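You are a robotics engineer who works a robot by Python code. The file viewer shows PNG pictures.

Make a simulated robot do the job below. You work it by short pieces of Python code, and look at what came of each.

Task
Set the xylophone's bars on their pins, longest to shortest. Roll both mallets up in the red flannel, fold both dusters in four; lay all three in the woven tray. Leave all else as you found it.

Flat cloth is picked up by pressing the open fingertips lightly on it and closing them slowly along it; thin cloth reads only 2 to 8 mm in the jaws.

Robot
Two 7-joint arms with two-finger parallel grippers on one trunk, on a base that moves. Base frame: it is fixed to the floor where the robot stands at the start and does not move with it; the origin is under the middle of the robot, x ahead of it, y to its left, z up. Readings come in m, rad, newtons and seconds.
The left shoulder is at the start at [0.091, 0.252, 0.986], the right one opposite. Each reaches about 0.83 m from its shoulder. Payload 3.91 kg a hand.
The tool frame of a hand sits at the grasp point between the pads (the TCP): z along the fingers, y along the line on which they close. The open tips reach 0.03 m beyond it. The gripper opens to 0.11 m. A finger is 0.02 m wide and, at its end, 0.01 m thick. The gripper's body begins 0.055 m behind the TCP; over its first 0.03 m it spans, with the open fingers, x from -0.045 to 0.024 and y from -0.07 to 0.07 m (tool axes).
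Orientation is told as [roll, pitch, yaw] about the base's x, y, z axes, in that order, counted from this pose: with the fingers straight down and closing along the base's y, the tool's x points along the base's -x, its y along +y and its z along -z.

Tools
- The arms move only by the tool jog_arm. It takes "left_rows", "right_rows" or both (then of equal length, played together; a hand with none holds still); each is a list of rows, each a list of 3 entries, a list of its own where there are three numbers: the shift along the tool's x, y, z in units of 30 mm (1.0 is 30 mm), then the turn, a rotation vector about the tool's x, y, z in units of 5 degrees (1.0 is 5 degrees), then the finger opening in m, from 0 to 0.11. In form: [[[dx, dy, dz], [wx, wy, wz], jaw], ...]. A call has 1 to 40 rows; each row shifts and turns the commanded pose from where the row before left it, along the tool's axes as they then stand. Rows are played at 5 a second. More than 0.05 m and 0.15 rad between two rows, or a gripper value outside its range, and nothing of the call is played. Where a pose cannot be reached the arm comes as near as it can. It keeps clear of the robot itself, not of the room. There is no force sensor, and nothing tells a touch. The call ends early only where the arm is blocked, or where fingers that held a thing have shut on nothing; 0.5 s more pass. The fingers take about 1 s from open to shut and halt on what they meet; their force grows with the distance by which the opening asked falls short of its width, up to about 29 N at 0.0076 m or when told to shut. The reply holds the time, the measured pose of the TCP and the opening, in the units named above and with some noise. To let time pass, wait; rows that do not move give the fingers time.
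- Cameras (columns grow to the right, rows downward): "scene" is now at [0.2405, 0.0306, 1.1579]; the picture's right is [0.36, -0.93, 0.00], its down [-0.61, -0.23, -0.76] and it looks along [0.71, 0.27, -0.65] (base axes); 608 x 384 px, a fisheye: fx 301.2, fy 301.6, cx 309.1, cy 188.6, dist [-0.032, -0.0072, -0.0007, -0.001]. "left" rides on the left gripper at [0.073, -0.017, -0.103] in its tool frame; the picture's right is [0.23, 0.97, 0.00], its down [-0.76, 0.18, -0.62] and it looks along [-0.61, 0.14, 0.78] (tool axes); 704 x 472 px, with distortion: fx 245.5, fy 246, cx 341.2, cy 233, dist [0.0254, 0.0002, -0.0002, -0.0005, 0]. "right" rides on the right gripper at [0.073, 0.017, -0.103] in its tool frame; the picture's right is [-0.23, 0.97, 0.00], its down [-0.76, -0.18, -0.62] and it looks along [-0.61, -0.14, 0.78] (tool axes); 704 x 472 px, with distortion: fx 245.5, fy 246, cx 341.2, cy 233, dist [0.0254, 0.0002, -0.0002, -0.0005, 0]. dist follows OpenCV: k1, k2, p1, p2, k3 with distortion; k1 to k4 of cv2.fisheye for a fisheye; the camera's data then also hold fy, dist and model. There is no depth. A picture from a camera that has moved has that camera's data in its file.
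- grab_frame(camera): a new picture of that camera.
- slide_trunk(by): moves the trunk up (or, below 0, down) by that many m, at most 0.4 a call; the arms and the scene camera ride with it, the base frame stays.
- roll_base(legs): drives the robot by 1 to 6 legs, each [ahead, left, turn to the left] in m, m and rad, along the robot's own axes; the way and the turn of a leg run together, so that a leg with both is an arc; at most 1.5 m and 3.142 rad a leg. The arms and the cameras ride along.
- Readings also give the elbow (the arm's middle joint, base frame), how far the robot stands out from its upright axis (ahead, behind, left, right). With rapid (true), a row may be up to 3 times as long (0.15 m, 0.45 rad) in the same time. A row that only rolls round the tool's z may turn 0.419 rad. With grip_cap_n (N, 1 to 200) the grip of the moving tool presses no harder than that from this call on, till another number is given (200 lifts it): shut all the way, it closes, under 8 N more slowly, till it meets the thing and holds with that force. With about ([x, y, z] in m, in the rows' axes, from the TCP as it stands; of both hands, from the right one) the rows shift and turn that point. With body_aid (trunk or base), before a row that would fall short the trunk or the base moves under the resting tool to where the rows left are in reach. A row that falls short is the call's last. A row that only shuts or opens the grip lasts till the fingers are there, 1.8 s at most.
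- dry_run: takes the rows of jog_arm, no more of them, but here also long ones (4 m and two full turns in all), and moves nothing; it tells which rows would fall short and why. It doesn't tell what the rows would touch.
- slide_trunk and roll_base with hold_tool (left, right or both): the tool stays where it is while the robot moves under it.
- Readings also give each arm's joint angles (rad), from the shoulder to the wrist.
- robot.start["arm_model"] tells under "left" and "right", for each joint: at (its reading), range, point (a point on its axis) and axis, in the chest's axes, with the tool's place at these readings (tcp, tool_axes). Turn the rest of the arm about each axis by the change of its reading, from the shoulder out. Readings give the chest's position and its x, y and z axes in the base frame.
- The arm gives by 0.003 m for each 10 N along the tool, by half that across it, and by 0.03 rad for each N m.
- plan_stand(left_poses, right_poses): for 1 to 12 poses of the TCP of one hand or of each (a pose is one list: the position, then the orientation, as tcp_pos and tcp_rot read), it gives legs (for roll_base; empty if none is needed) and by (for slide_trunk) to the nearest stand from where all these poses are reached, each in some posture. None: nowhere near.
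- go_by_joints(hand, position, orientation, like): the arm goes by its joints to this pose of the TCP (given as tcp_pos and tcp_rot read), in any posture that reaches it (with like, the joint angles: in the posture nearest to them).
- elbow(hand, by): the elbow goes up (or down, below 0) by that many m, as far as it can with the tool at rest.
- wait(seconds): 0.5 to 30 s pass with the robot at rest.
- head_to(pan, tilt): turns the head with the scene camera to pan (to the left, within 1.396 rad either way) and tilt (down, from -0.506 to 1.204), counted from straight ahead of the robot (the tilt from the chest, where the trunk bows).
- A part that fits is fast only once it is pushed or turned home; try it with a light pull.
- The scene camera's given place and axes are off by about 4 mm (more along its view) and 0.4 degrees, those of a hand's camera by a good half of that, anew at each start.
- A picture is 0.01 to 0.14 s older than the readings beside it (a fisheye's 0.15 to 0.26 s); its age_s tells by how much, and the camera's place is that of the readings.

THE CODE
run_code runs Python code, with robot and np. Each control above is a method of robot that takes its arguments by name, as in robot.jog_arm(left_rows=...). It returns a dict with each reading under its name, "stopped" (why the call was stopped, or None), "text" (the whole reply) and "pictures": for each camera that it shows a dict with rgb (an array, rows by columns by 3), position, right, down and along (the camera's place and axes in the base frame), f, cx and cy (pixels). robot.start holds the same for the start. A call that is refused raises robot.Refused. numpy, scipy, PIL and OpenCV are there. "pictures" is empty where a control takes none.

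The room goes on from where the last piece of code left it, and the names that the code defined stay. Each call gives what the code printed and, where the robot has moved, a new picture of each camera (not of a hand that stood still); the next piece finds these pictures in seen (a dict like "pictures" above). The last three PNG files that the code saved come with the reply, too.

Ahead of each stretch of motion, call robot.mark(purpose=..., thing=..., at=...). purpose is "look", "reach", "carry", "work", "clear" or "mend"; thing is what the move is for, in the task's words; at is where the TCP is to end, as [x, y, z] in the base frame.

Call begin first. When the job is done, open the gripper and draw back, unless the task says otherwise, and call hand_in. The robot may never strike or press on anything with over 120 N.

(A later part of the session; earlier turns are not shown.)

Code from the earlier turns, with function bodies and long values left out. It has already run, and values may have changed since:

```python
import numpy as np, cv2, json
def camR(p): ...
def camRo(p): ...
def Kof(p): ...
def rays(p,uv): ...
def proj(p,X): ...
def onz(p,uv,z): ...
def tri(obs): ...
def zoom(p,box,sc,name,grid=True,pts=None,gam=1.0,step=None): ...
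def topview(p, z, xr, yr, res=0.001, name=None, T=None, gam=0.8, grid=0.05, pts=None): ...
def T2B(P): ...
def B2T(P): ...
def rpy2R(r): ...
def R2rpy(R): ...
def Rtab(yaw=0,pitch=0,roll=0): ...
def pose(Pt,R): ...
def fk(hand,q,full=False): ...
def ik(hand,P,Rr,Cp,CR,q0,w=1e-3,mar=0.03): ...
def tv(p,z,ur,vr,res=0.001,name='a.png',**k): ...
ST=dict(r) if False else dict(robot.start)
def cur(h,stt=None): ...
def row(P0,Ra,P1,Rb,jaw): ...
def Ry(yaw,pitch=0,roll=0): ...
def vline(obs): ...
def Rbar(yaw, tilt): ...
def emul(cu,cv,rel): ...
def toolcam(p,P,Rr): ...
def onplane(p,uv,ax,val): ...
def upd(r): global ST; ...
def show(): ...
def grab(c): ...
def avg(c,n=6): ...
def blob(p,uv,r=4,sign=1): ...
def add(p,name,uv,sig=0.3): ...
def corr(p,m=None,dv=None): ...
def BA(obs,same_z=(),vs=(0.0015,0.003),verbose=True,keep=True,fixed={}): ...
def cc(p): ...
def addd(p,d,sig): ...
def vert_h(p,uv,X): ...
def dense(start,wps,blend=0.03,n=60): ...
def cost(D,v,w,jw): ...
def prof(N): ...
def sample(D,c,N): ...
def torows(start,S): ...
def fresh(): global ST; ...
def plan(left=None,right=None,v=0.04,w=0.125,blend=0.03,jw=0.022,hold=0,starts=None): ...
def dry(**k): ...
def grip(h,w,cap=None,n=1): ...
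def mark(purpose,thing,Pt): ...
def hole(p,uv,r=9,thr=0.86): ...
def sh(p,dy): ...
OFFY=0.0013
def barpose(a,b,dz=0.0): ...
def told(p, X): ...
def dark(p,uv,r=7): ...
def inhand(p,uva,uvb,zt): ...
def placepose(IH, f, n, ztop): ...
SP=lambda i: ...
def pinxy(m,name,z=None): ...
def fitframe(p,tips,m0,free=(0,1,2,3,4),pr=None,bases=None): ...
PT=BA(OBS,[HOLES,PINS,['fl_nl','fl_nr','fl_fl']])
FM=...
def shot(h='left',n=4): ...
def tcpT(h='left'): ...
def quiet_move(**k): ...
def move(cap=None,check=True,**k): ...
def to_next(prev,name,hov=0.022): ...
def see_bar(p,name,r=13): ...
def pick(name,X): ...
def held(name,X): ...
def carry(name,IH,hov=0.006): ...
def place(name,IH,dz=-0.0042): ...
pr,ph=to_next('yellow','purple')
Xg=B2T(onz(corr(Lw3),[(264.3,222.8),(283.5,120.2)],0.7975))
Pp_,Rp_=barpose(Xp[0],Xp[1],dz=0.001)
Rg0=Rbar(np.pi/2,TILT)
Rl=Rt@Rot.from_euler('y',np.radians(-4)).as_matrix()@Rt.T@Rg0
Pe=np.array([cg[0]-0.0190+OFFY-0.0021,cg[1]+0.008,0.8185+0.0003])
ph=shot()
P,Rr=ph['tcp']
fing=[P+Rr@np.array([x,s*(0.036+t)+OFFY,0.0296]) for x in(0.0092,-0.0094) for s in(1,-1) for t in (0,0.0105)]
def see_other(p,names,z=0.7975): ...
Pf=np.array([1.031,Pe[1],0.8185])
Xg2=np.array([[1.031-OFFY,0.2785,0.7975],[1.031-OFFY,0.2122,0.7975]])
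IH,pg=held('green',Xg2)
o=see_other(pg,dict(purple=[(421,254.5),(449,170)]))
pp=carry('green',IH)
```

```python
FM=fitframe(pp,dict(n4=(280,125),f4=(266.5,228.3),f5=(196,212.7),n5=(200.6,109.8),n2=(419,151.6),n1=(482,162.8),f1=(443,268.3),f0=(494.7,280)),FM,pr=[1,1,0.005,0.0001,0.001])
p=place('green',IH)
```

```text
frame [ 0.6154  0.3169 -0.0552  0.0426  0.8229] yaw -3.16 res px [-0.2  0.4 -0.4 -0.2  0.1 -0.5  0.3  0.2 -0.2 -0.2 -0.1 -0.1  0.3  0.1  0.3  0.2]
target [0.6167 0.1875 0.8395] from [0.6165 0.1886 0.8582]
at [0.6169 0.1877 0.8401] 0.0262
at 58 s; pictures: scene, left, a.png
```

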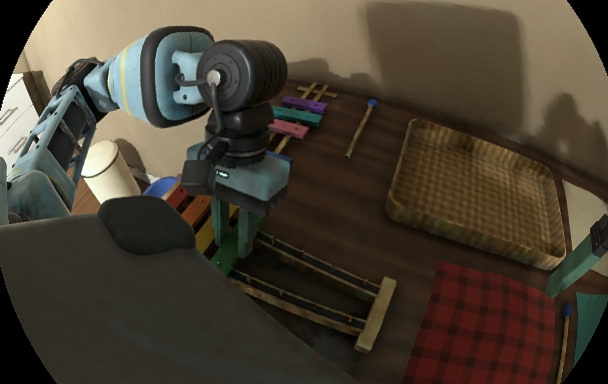

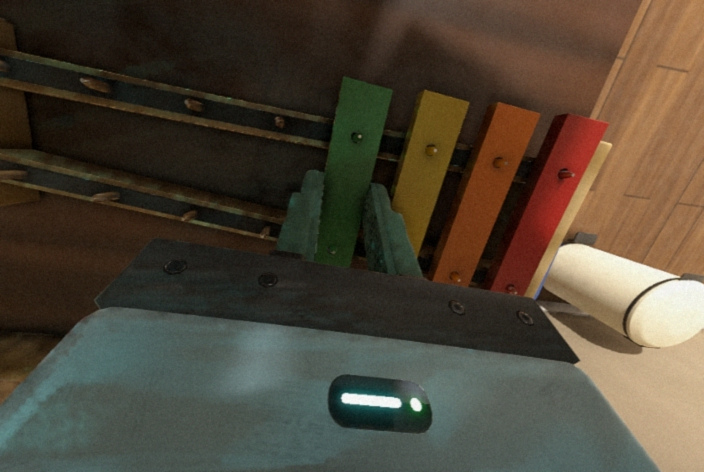

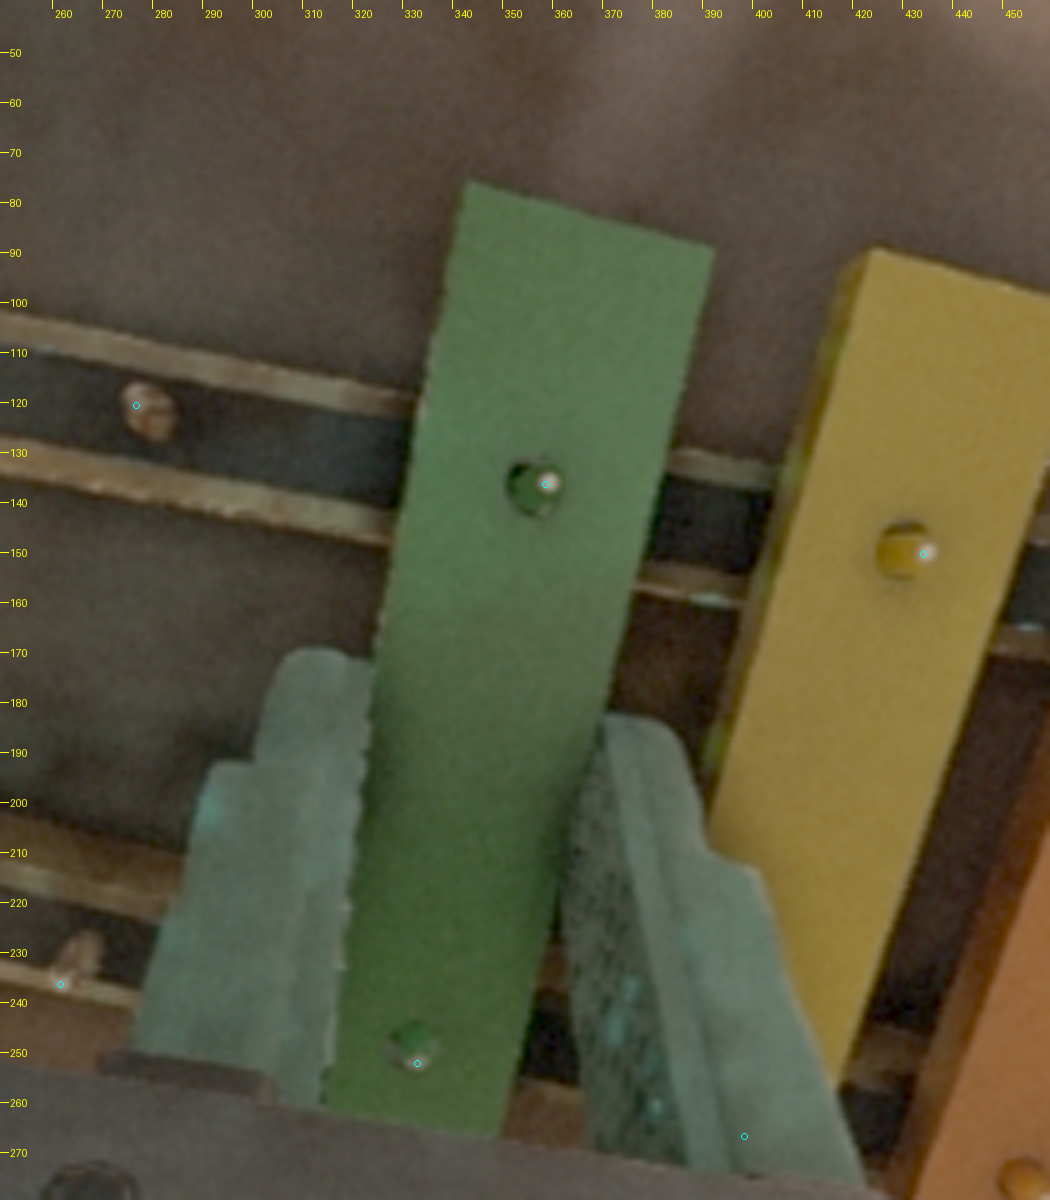

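```python
def fetch(prev,name):
    global pr,ph,IH,pg,pp
    pr,ph=to_next(prev,name)
    zoom(pr,(250,40,460,280),3,'b.png',gam=.55)
    X=see_bar(ph,name)
    assert np.abs(X[:,:2]-B2T([PT[name+'a'],PT[name+'b']])[:,:2]).max()<0.004
    IH,pg=pick(name,X)
    assert 0.024<ST['left_gripper_width']<0.029
    pp=carry(name,IH); show()
fetch('green','teal')
```

```text
width 0.033
holes [array([329.1985, 237.7077]), array([348.4228, 144.4551])] pred [[331.1, 237.5], [350.7, 144.3]]
z fit 0.7975 [[0.9237 0.2769 0.7976]
 [0.9251 0.2144 0.7976]]
width 0.0262
{'a': array([-0.029 ,  0.0016,  0.0101]), 'b': array([0.0288, 0.0017, 0.0337]), 'n': array([ 0.3793,  0.0037, -0.9253]), 'uva': array([332.9754, 247.2542]), 'uvb': array([356.2272, 141.456 ])} spacing 0.0625 0.0626
{'n0': [597.5, 186.7], 'f0': [544.9, 289.1], 'n1': [540.7, 177.1], 'f1': [496.3, 278.0], 'n2': [481.4, 166.8], 'f2': [444.8, 266.3], 'n3': [418.8, 155.6], 'f3': [390.1, 253.8], 'n4': [352.1, 143.4], 'f4': [331.2, 240.5], 'n5': [280.1, 129.8], 'f5': [267.1, 225.9], 'n6': [200.8, 114.4], 'f6': [196.2, 209.9], 'n7': [111.8, 96.6], 'f7': [116.4, 191.9]}
holes now [332.6696 247.471 ] [355.6843 141.261 ]
left T [0.6139 0.1456 0.8575] rpy [ 0.4 22.  -2.9] w 0.0262 q [2.18, 0.983, -1.367, 2.347, -1.066, 1.688, -1.471] el [0.6856 0.4463 0.9871]
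right T [ 0.5999 -0.2204  0.9698] rpy [-0.1  0.1 -5.8] w 0.1101 q [2.501, 0.681, -1.342, 2.059, 1.979, -1.819, 1.258] el [ 0.4558 -0.4791  1.074 ]
base [0.2486 0.0453] -0.299 chest [0.2979, 0.1158, 0.9987] t 68.7
at 69 s; pictures: scene, left, b.png, a.png
```

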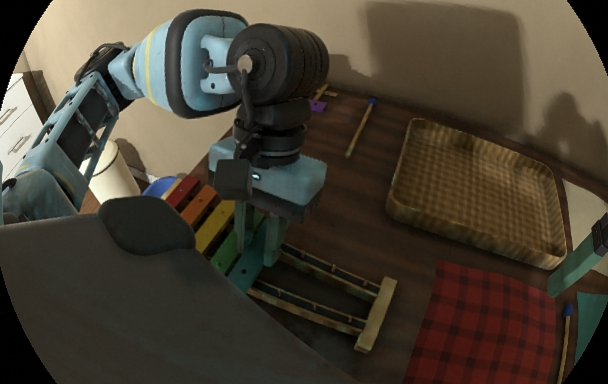

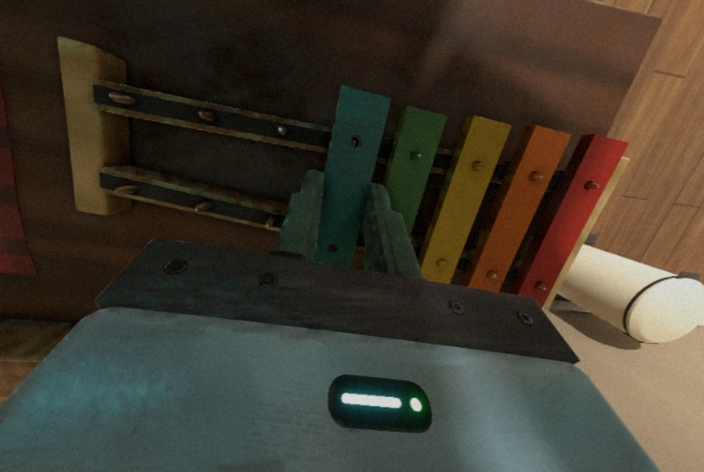

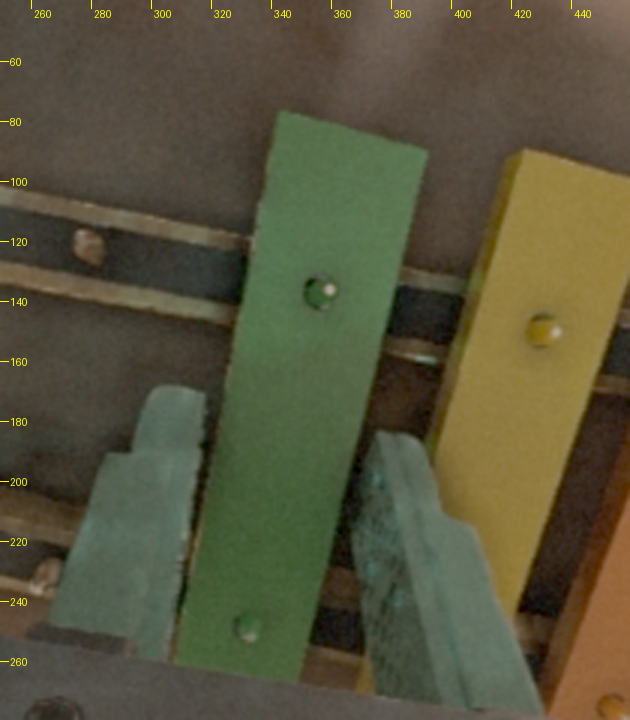

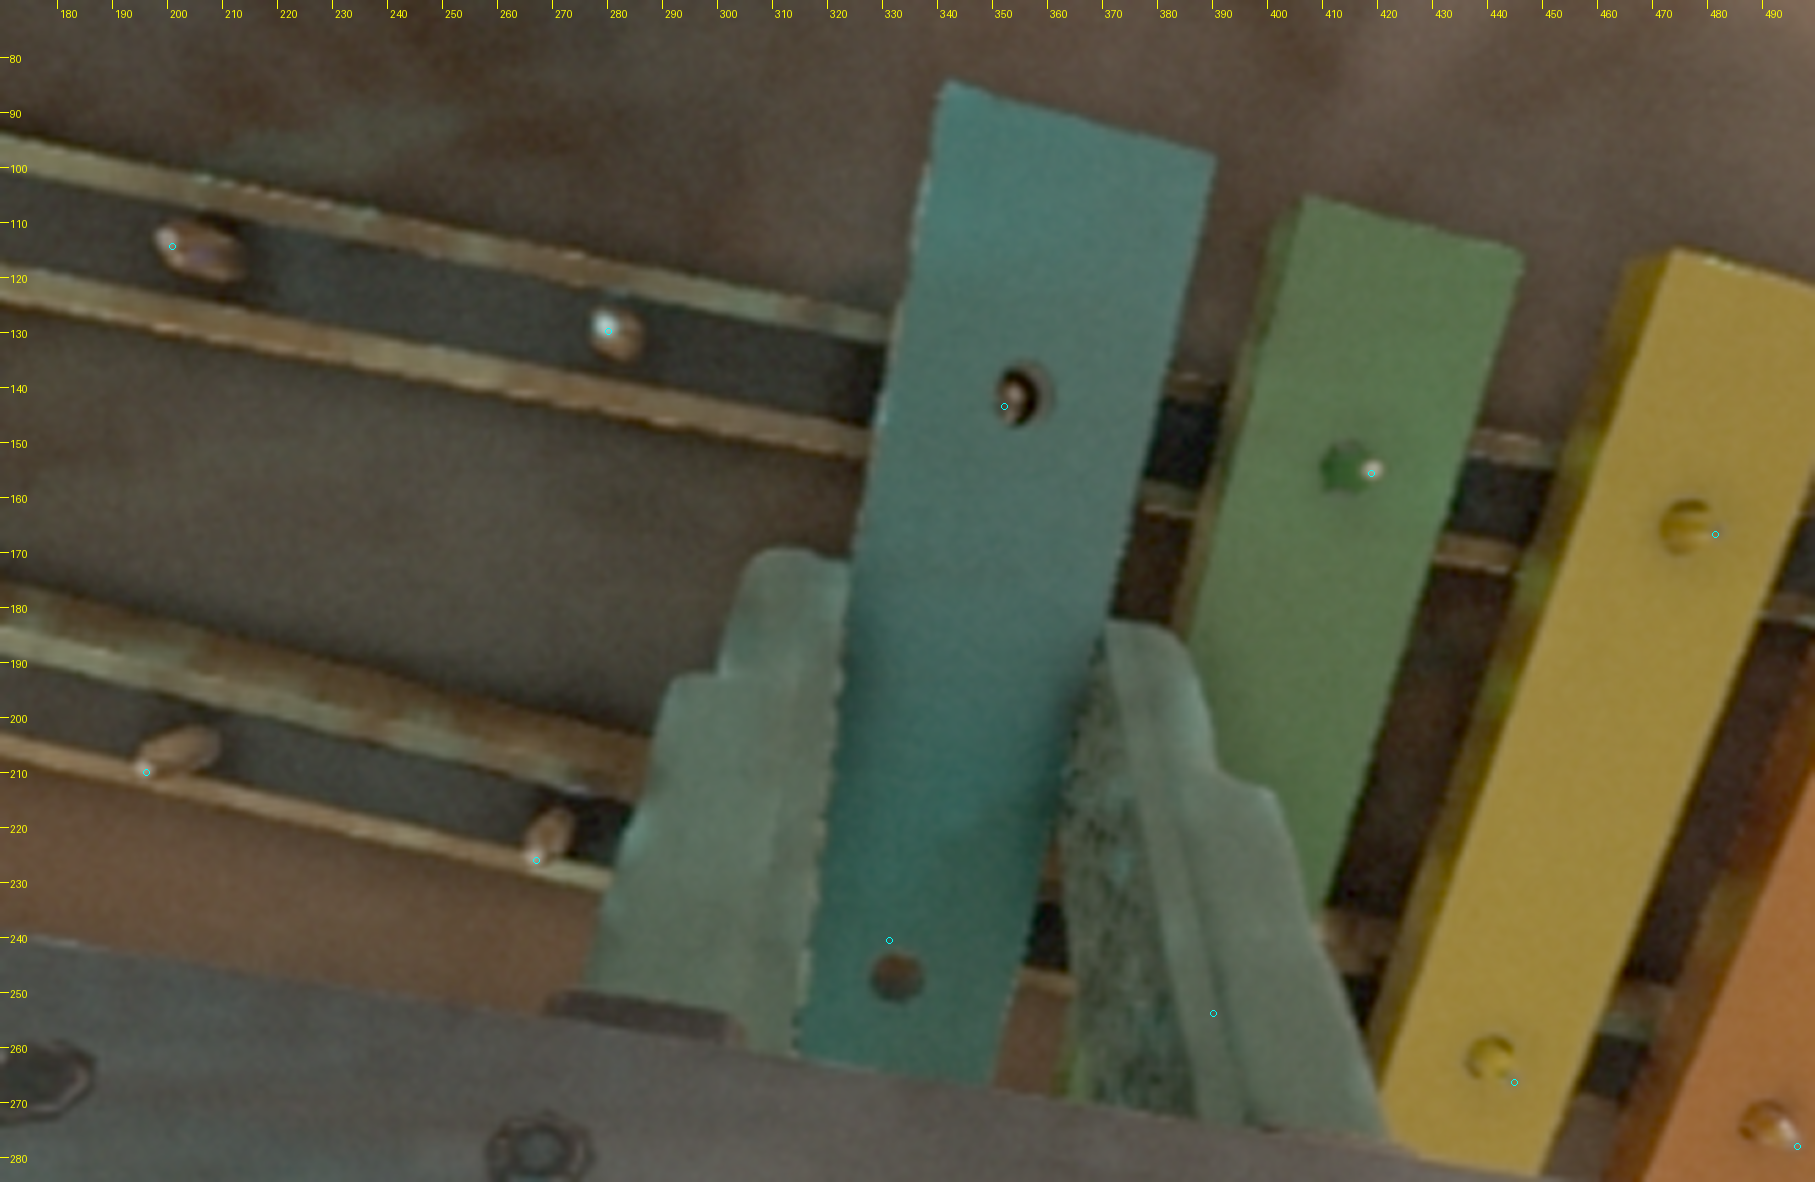

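```python
FM=fitframe(pp,dict(n5=(279.7,128.7),f5=(266.8,225.3),f6=(195.7,209.3),n6=(200,113.2),n3=(419,155),n2=(480.5,166.3),f1=(494.8,277)),FM,pr=[1,1,0.005,0.0001,0.001])
p=place('teal',IH)
```

```text
frame [ 0.6152  0.3163 -0.0563  0.0425  0.8227] yaw -3.23 res px [-0.1  0.2 -0.3 -0.2  0.  -0.3  0.4  0.2 -0.8 -0.1  0.2 -0.2  0.6  0.5]
target [0.6138 0.1444 0.8388] from [0.6139 0.1456 0.8575]
at [0.6139 0.1448 0.8383] 0.0262
at 70 s; pictures: scene, left, a.png
```

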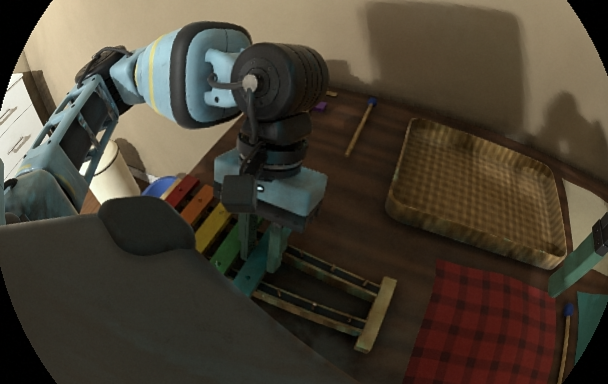

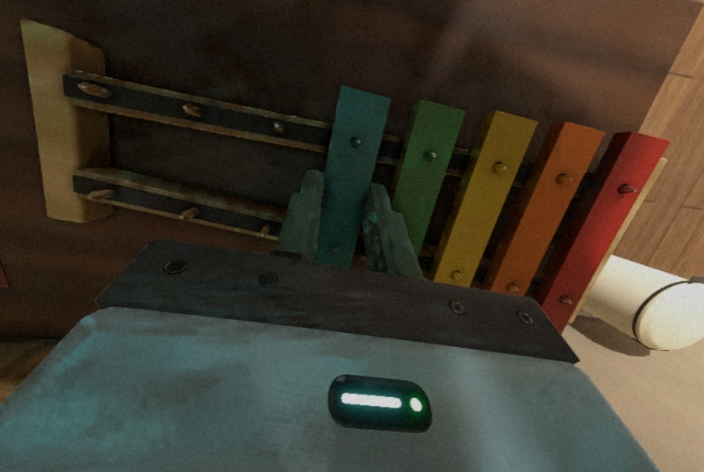

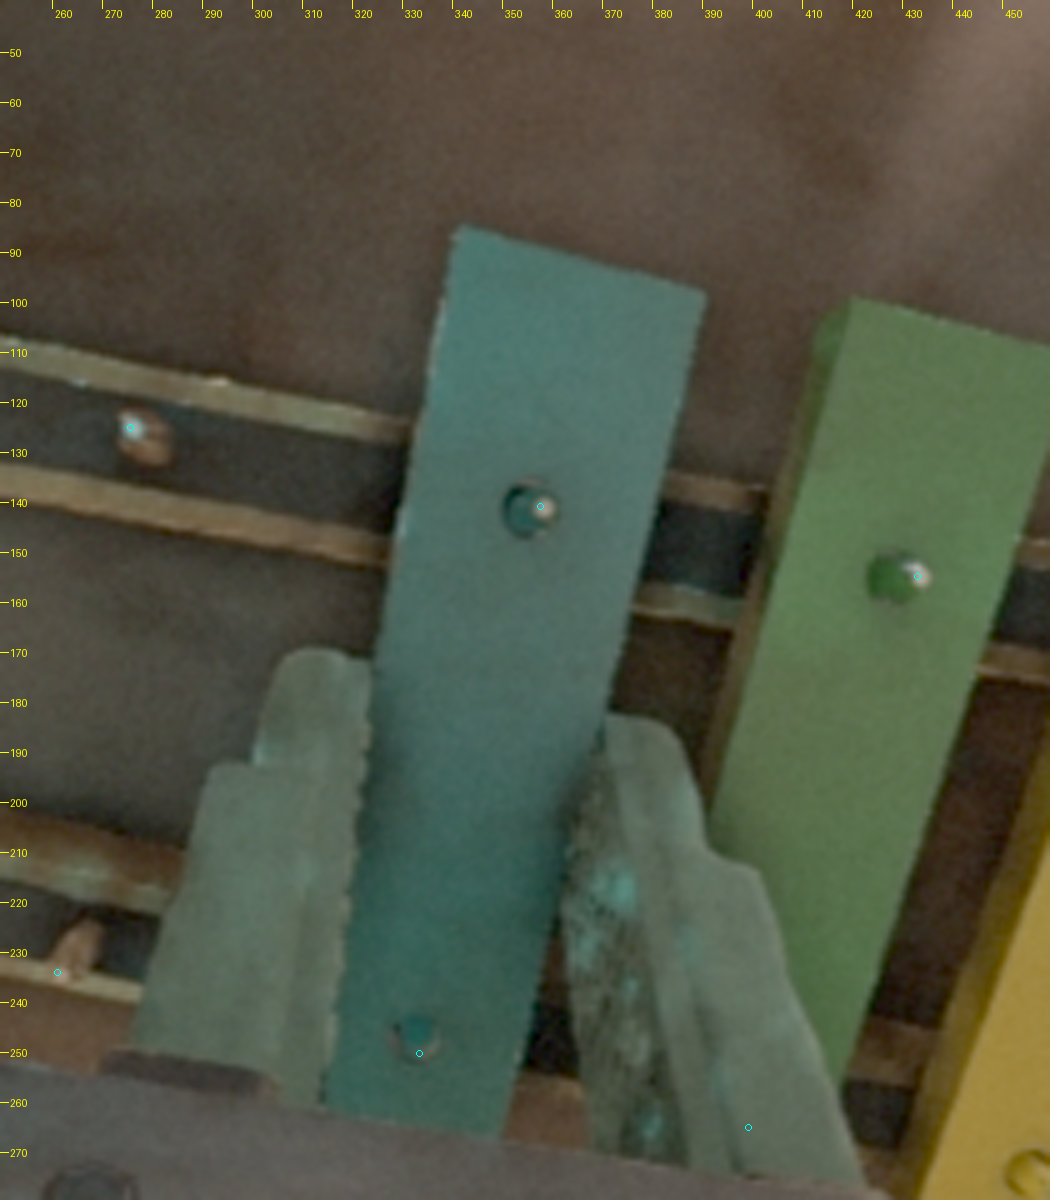

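```python
fetch('teal','blue')
```

```text
width 0.033
holes [array([332.7338, 234.9448]), array([350.9922, 148.5465])] pred [[332.2, 234.1], [350.0, 147.6]]
z fit 0.7989 [[0.7902 0.2752 0.7983]
 [0.7884 0.2166 0.7983]]
width 0.0262
{'a': array([-0.0276,  0.0011,  0.0112]), 'b': array([0.0266, 0.0014, 0.0329]), 'n': array([ 0.3728, -0.0019, -0.9279]), 'uva': array([332.9309, 244.2398]), 'uvb': array([354.6936, 145.7745])} spacing 0.0584 0.0585
{'n0': [647.9, 200.6], 'f0': [590.4, 298.6], 'n1': [593.3, 191.6], 'f1': [543.9, 287.8], 'n2': [536.8, 182.1], 'f2': [495.3, 276.5], 'n3': [478.0, 171.9], 'f3': [444.0, 264.6], 'n4': [416.1, 161.0], 'f4': [389.5, 252.0], 'n5': [350.3, 149.1], 'f5': [331.0, 238.4], 'n6': [279.4, 135.9], 'f6': [267.4, 223.8], 'n7': [201.8, 121.0], 'f7': [197.4, 207.6]}
holes now [332.9381 243.9928] [354.2113 145.3678]
left T [0.6099 0.1031 0.8589] rpy [ 0.1 21.9 -3. ] w 0.0262 q [2.185, 0.833, -1.374, 2.293, -1.082, 1.655, -1.384] el [0.7107 0.4029 0.987 ]
right T [ 0.5999 -0.2202  0.97  ] rpy [-0.1  0.1 -5.8] w 0.1101 q [2.501, 0.681, -1.342, 2.059, 1.979, -1.819, 1.258] el [ 0.4559 -0.479   1.074 ]
base [0.2486 0.0453] -0.299 chest [0.2979, 0.116, 0.9989] t 79.9
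at 80 s; pictures: scene, left, b.png, a.png
```

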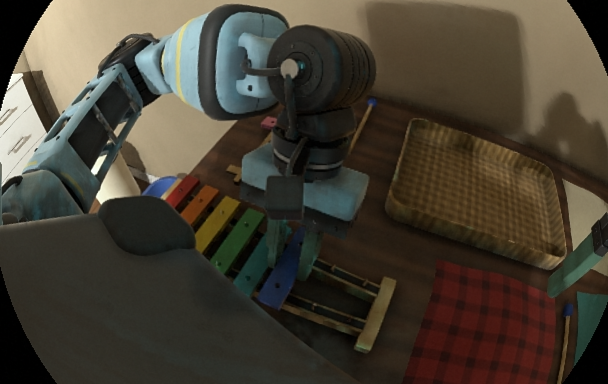

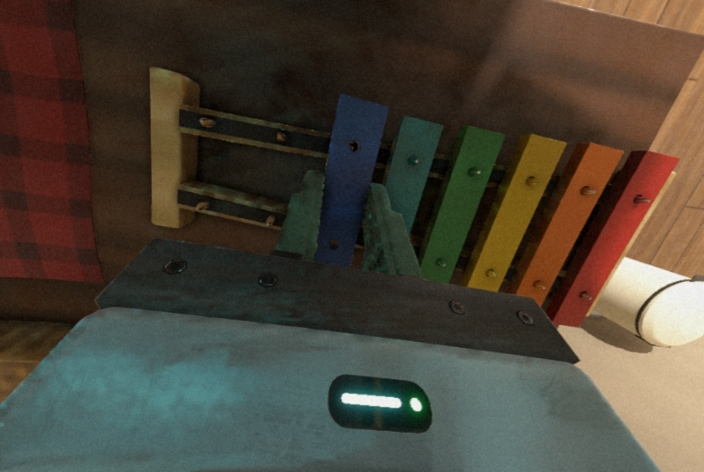

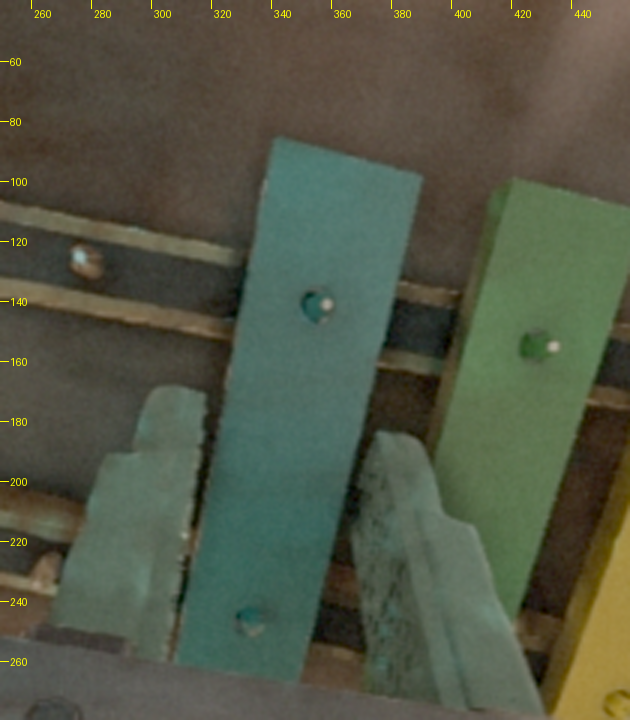

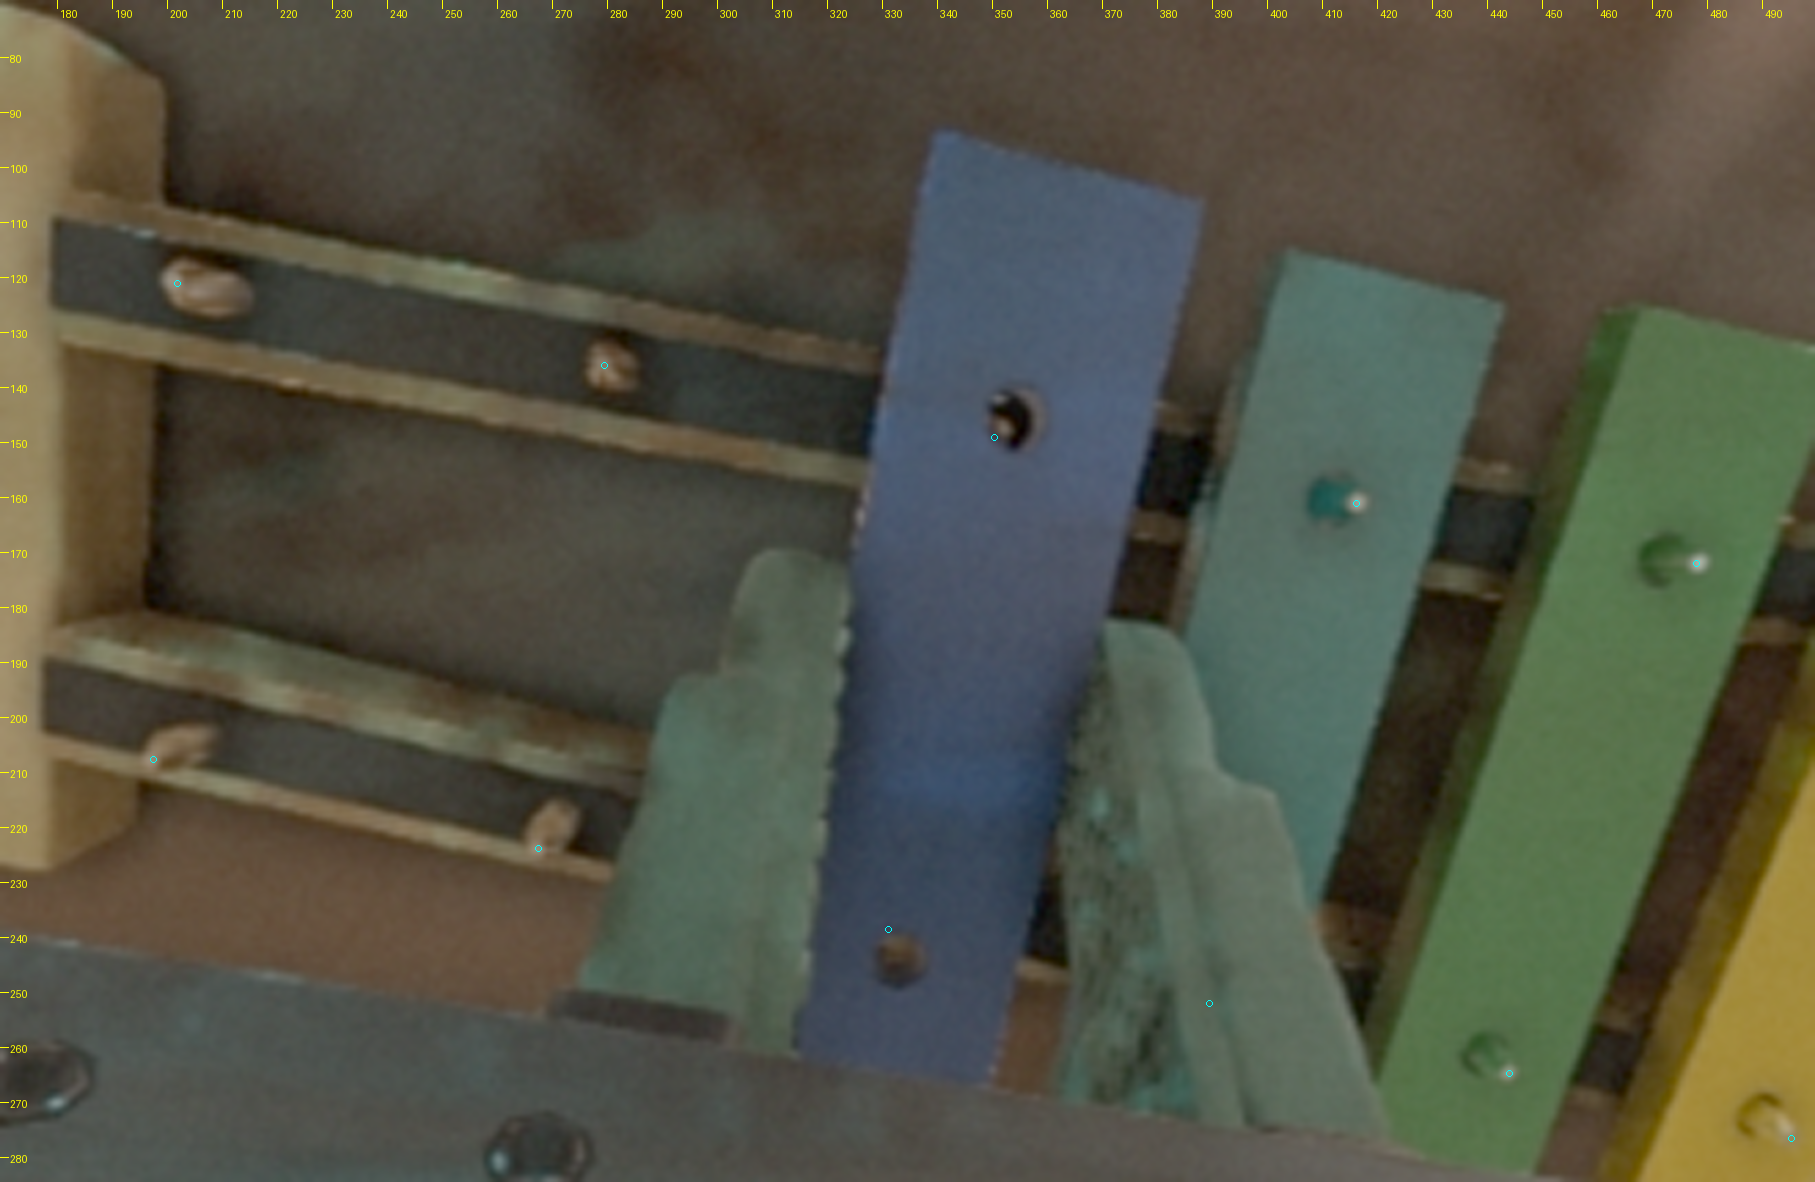

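```python
p=place('blue',IH)
```

```text
target [0.6109 0.1025 0.8392] from [0.6099 0.1031 0.8589]
at [0.6112 0.1018 0.8391] 0.0262
at 81 s; pictures: scene, left, a.png
```

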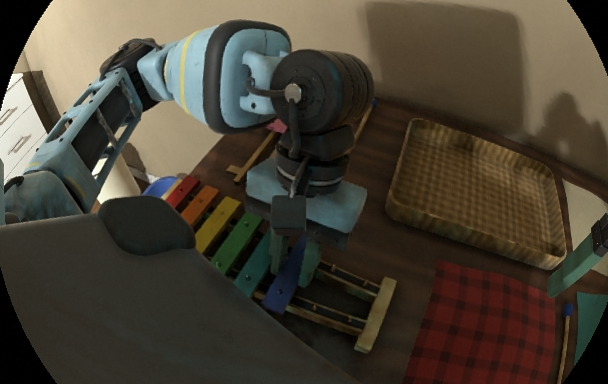

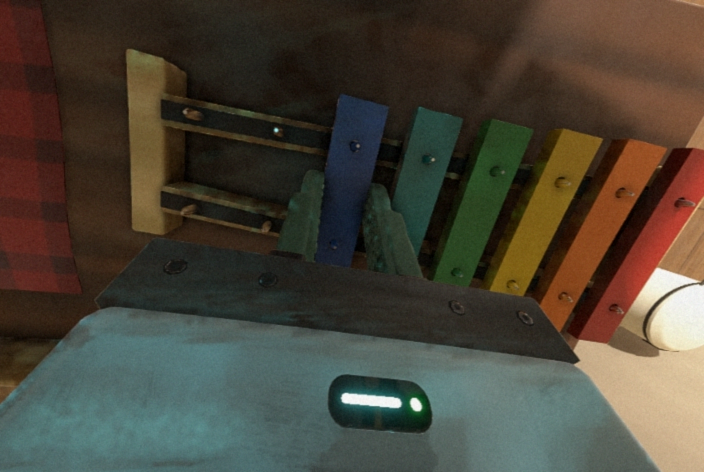

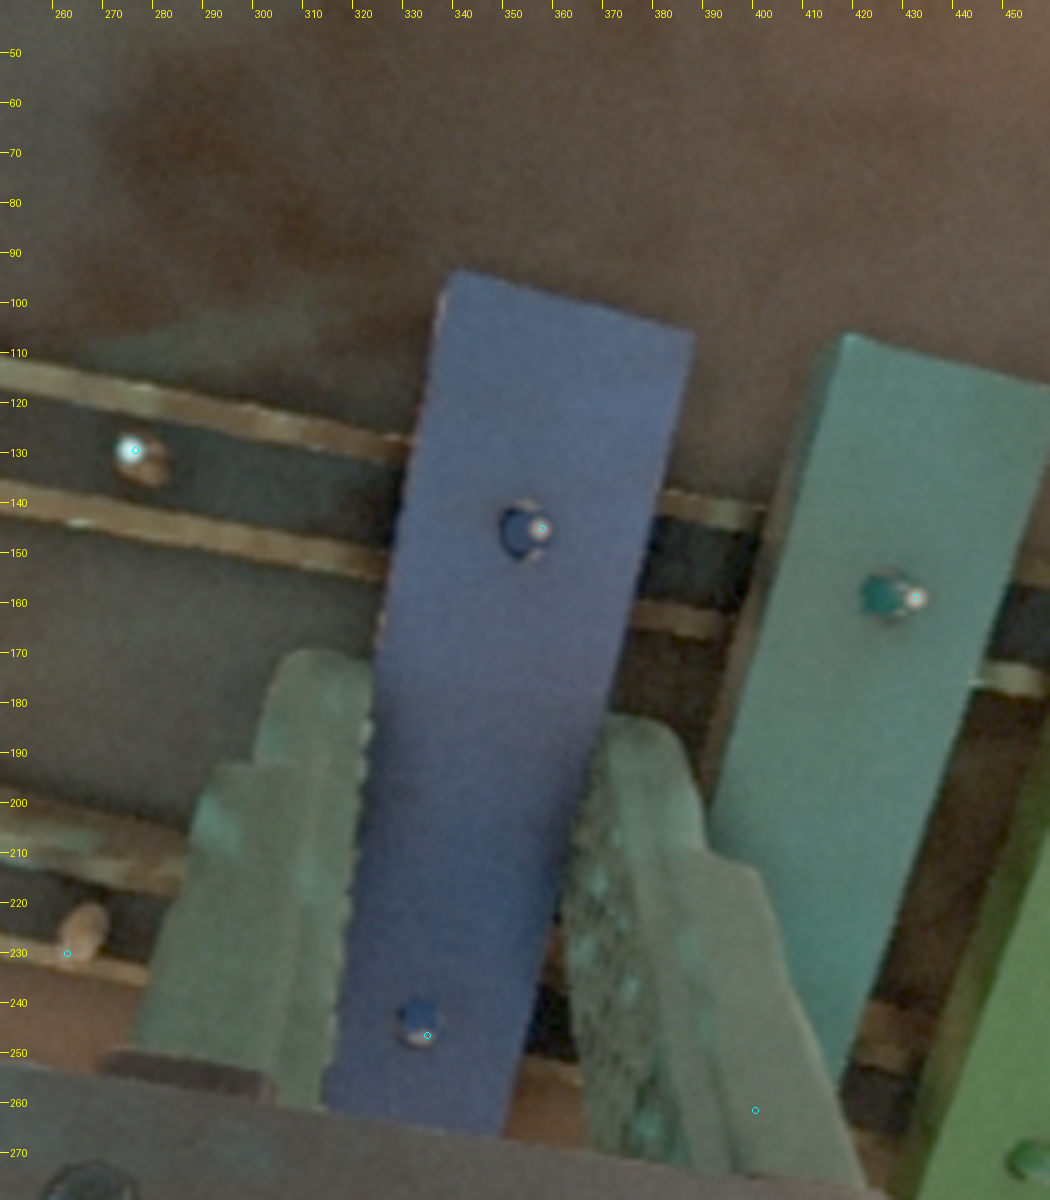

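```python
fetch('blue','purple')
```

```text
width 0.033
holes [array([333.1662, 231.4828]), array([349.9102, 151.052 ])] pred [[332.7, 231.3], [349.4, 151.0]]
z fit 0.7975 [[0.9714 0.2718 0.7976]
 [0.9718 0.2176 0.7976]]
width 0.0262
{'a': array([-0.0252,  0.0014,  0.0124]), 'b': array([0.0249, 0.0014, 0.0327]), 'n': array([ 0.3746,  0.0028, -0.9272]), 'uva': array([334.4061, 240.1481]), 'uvb': array([354.2438, 149.0988])} spacing 0.054 0.0543
{'n0': [703.7, 209.7], 'f0': [640.4, 305.2], 'n1': [650.7, 201.3], 'f1': [595.7, 294.9], 'n2': [596.2, 192.4], 'f2': [549.0, 284.1], 'n3': [539.6, 183.1], 'f3': [500.0, 272.8], 'n4': [480.6, 173.2], 'f4': [448.3, 260.9], 'n5': [418.5, 162.4], 'f5': [393.3, 248.2], 'n6': [352.4, 150.7], 'f6': [334.2, 234.6], 'n7': [281.1, 137.7], 'f7': [269.9, 219.8]}
holes now [334.207  240.6633] [354.0109 149.1268]
left T [0.6087 0.0593 0.8575] rpy [ 0.3 21.9 -3.1] w 0.0262 q [2.197, 0.682, -1.391, 2.208, -1.1, 1.632, -1.325] el [0.7297 0.3552 0.9869]
right T [ 0.5999 -0.2204  0.9699] rpy [-0.1  0.1 -5.8] w 0.1101 q [2.506, 0.679, -1.339, 2.056, 1.984, -1.822, 1.258] el [ 0.4571 -0.4786  1.073 ]
base [0.2486 0.0453] -0.299 chest [0.2986, 0.1161, 0.9967] t 91.4
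at 91 s; pictures: scene, left, b.png, a.png
```

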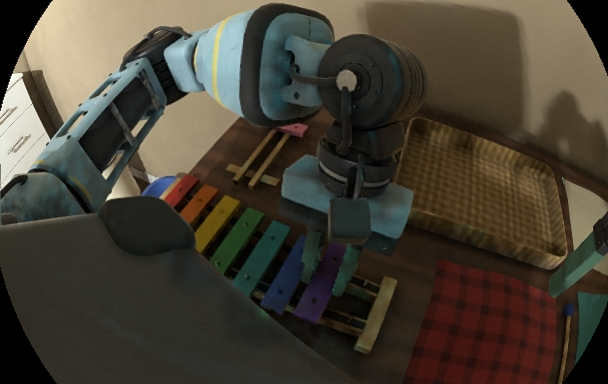

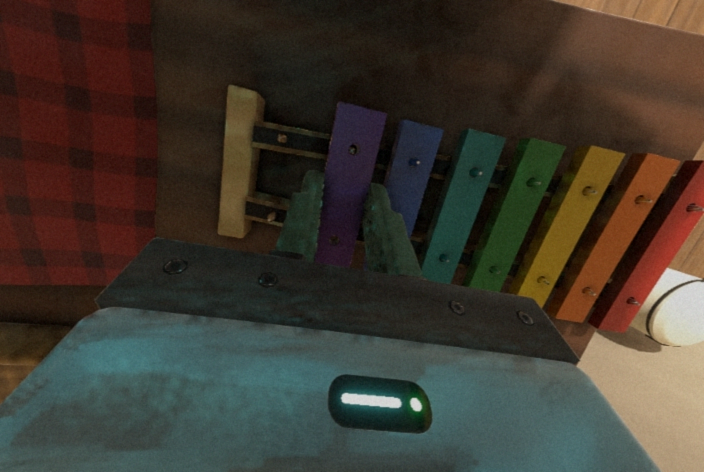

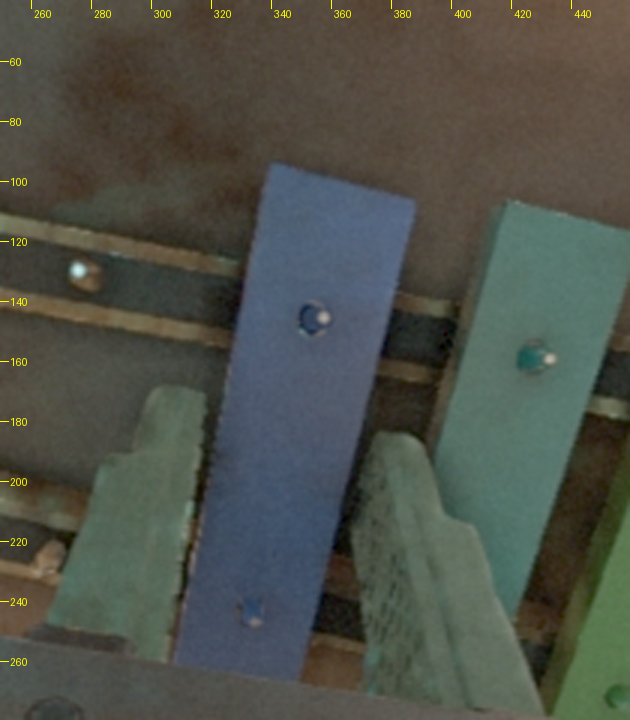

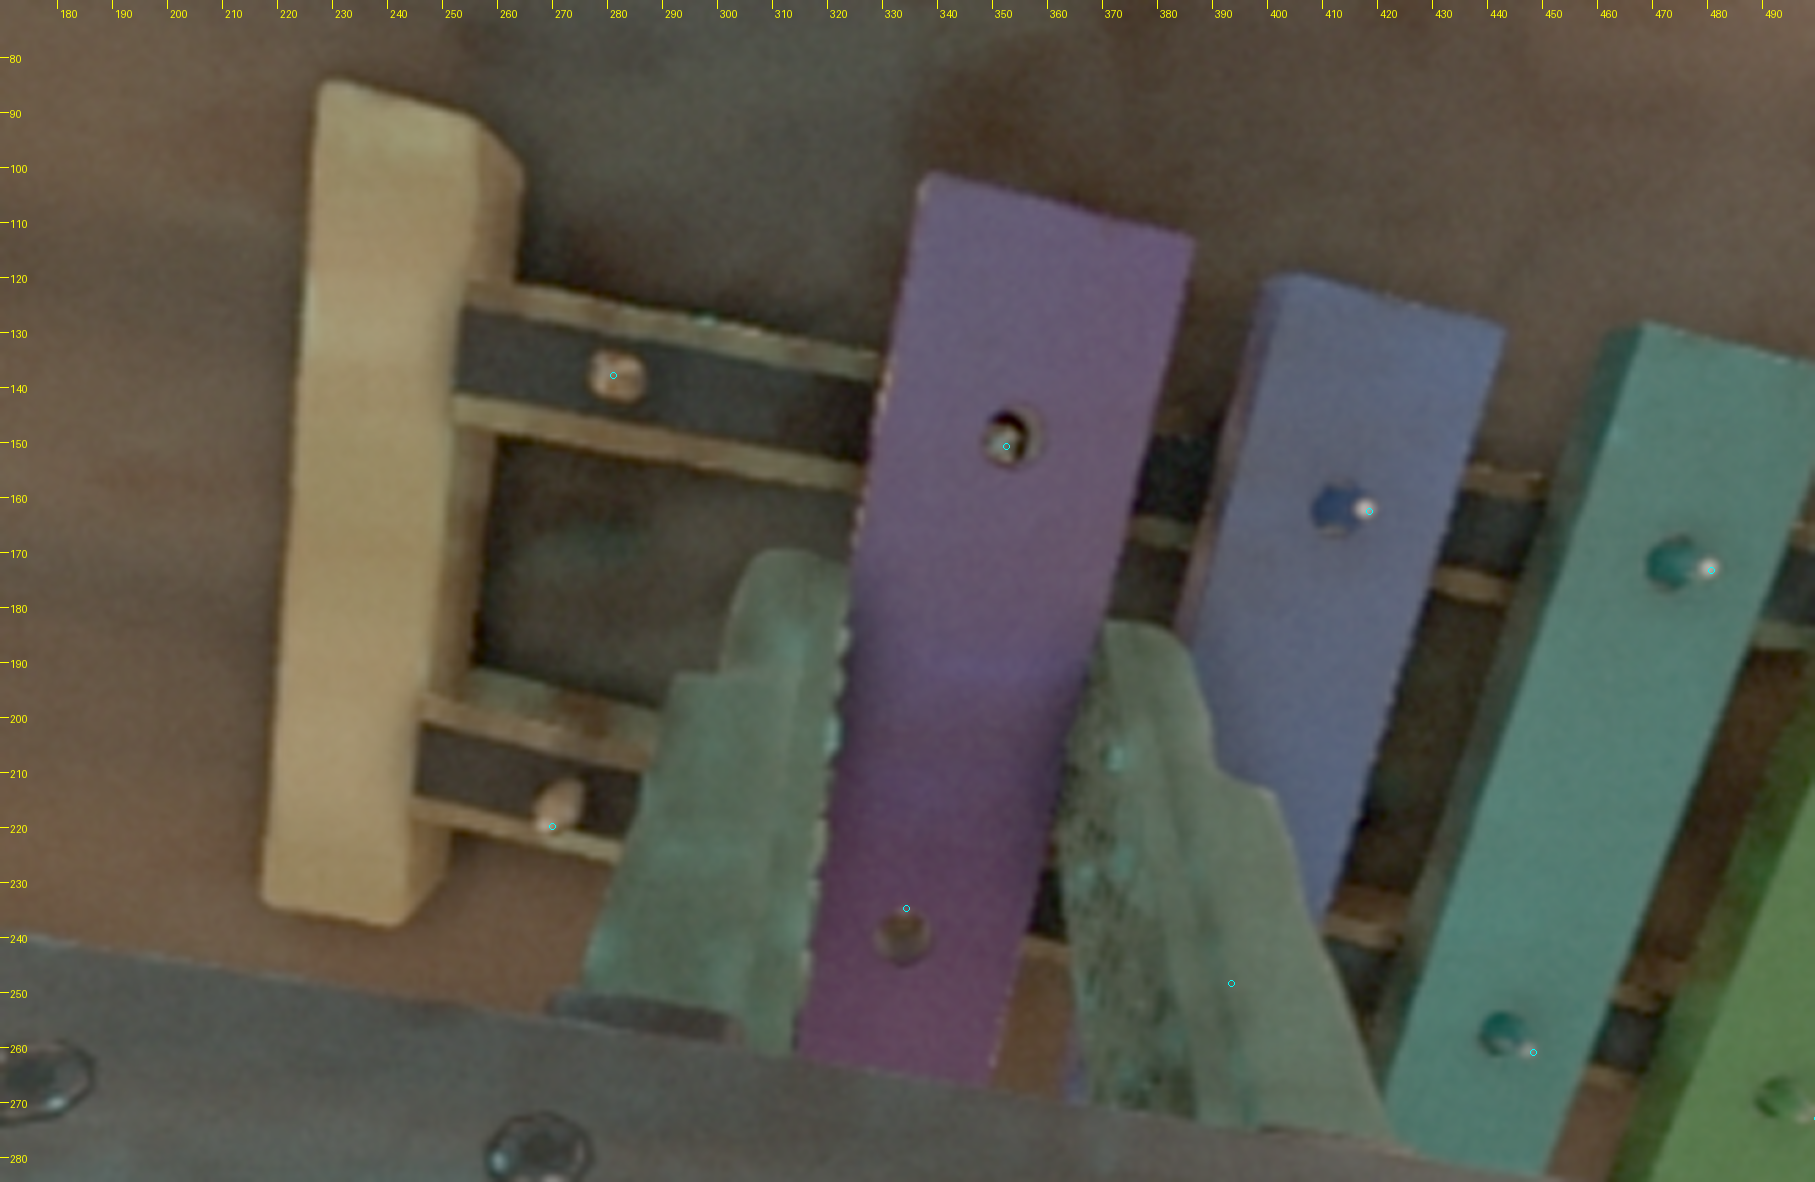

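```python
FM=fitframe(pp,dict(n7=(280.3,137.2),f7=(269,219.4),n5=(417.8,162),n4=(480.3,172.8),f4=(447.3,260.5)),FM,pr=[1,1,0.003,0.0001,0.001])
p=place('purple',IH)
```

```text
frame [ 0.6152  0.3157 -0.0569  0.0425  0.8227] yaw -3.26 res px [-0.1 -0.1  0.1 -0.   0.   0.  -0.3 -0.   0.4  0.1]
target [0.6089 0.0592 0.8395] from [0.6087 0.0593 0.8575]
at [0.6095 0.0598 0.8399] 0.0262
at 93 s; pictures: scene, left, a.png
```

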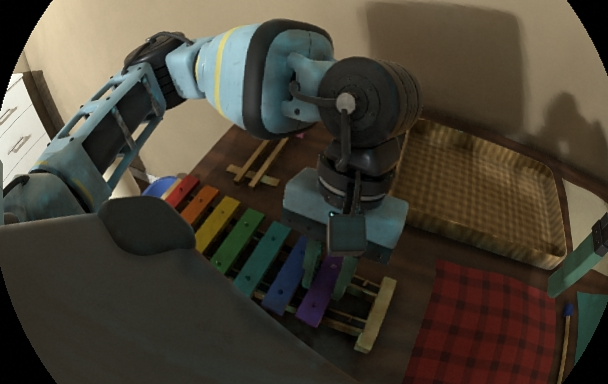

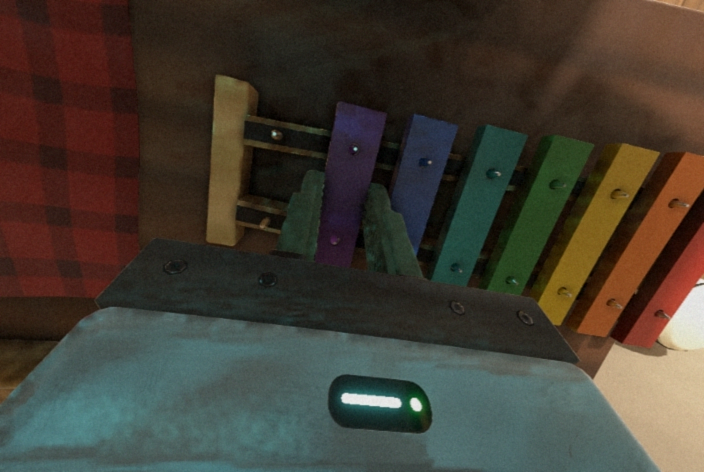

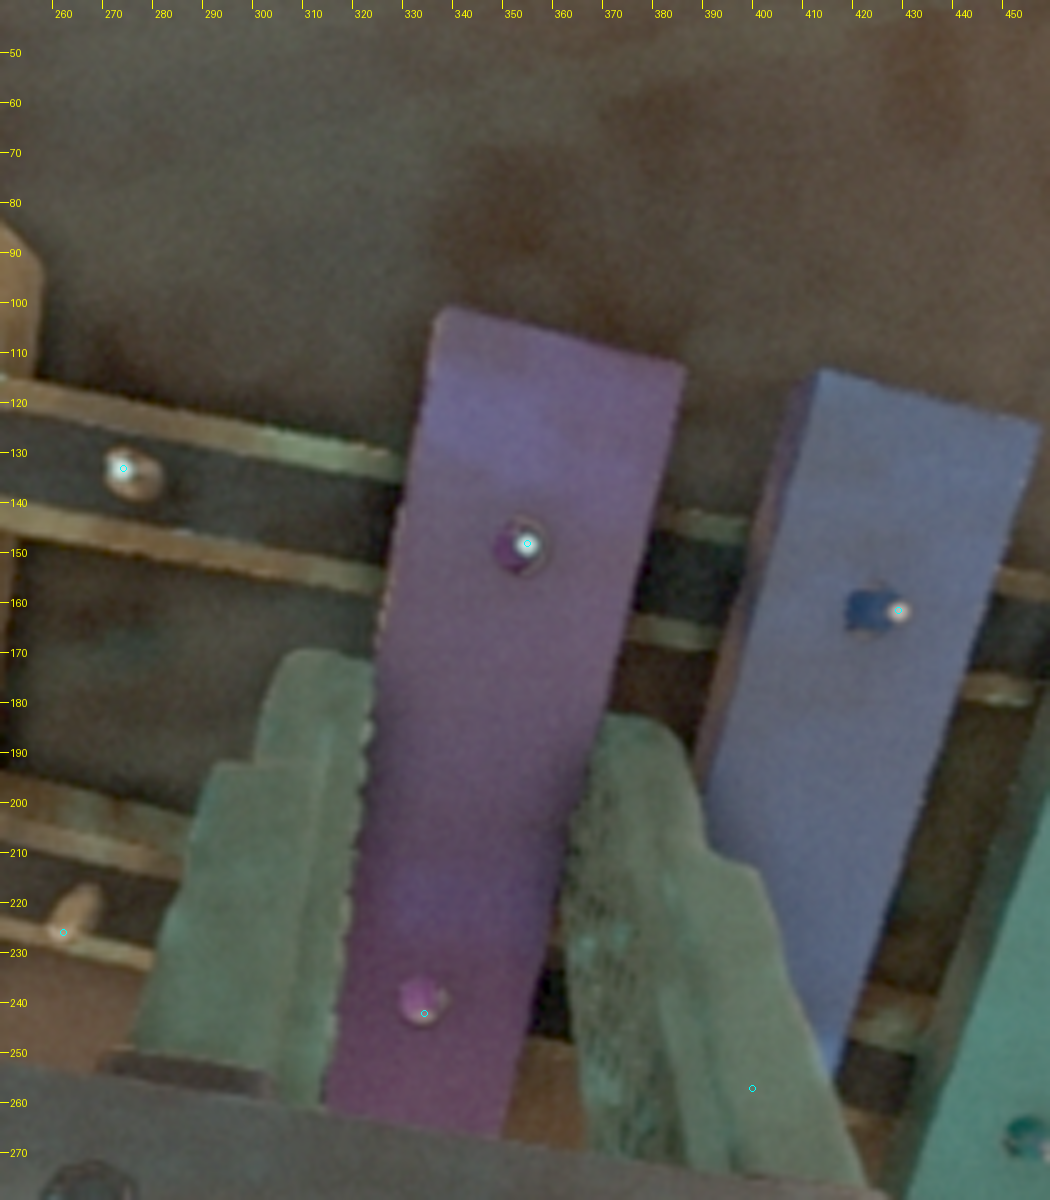

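```python
pa,pb=pp,p
fetch('purple','pink')
zoom(pb,(195,60,285,260),5,'b.png',gam=.55,step=10)
```

```text
width 0.033
holes [array([332.2102, 230.1064]), array([348.007 , 155.9512])] pred [[333.1, 229.6], [349.0, 155.4]]
z fit 0.7977 [[0.8799 0.2707 0.7977]
 [0.8787 0.2207 0.7977]]
width 0.0262
{'a': array([-0.0235,  0.0017,  0.0124]), 'b': array([0.0228, 0.0012, 0.0312]), 'n': array([ 0.3765, -0.0028, -0.9264]), 'uva': array([335.2491, 238.1162]), 'uvb': array([352.7514, 153.5716])} spacing 0.0499 0.0501
{'f0': [690.1, 311.6], 'f1': [645.3, 301.6], 'n2': [649.7, 201.4], 'f2': [599.0, 291.3], 'n3': [593.9, 193.2], 'f3': [550.9, 280.6], 'n4': [536.4, 184.5], 'f4': [500.8, 269.5], 'n5': [476.8, 175.3], 'f5': [448.1, 257.8], 'n6': [414.4, 165.5], 'f6': [392.4, 245.4], 'n7': [348.4, 154.8], 'f7': [332.9, 232.1]}
holes now [334.4144 238.5845] [352.6794 153.6068]
left T [0.6056 0.0179 0.8582] rpy [-0.2 22.4 -4. ] w 0.0262 q [2.197, 0.552, -1.408, 2.115, -1.117, 1.609, -1.307] el [0.7385 0.3129 0.9889]
right T [ 0.5999 -0.2202  0.9699] rpy [-0.1  0.1 -5.8] w 0.1101 q [2.501, 0.681, -1.342, 2.059, 1.979, -1.819, 1.258] el [ 0.4556 -0.4793  1.0738]
base [0.2486 0.0453] -0.299 chest [0.298, 0.116, 0.9989] t 102.6
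at 103 s; pictures: scene, left, a.png, b.png
```

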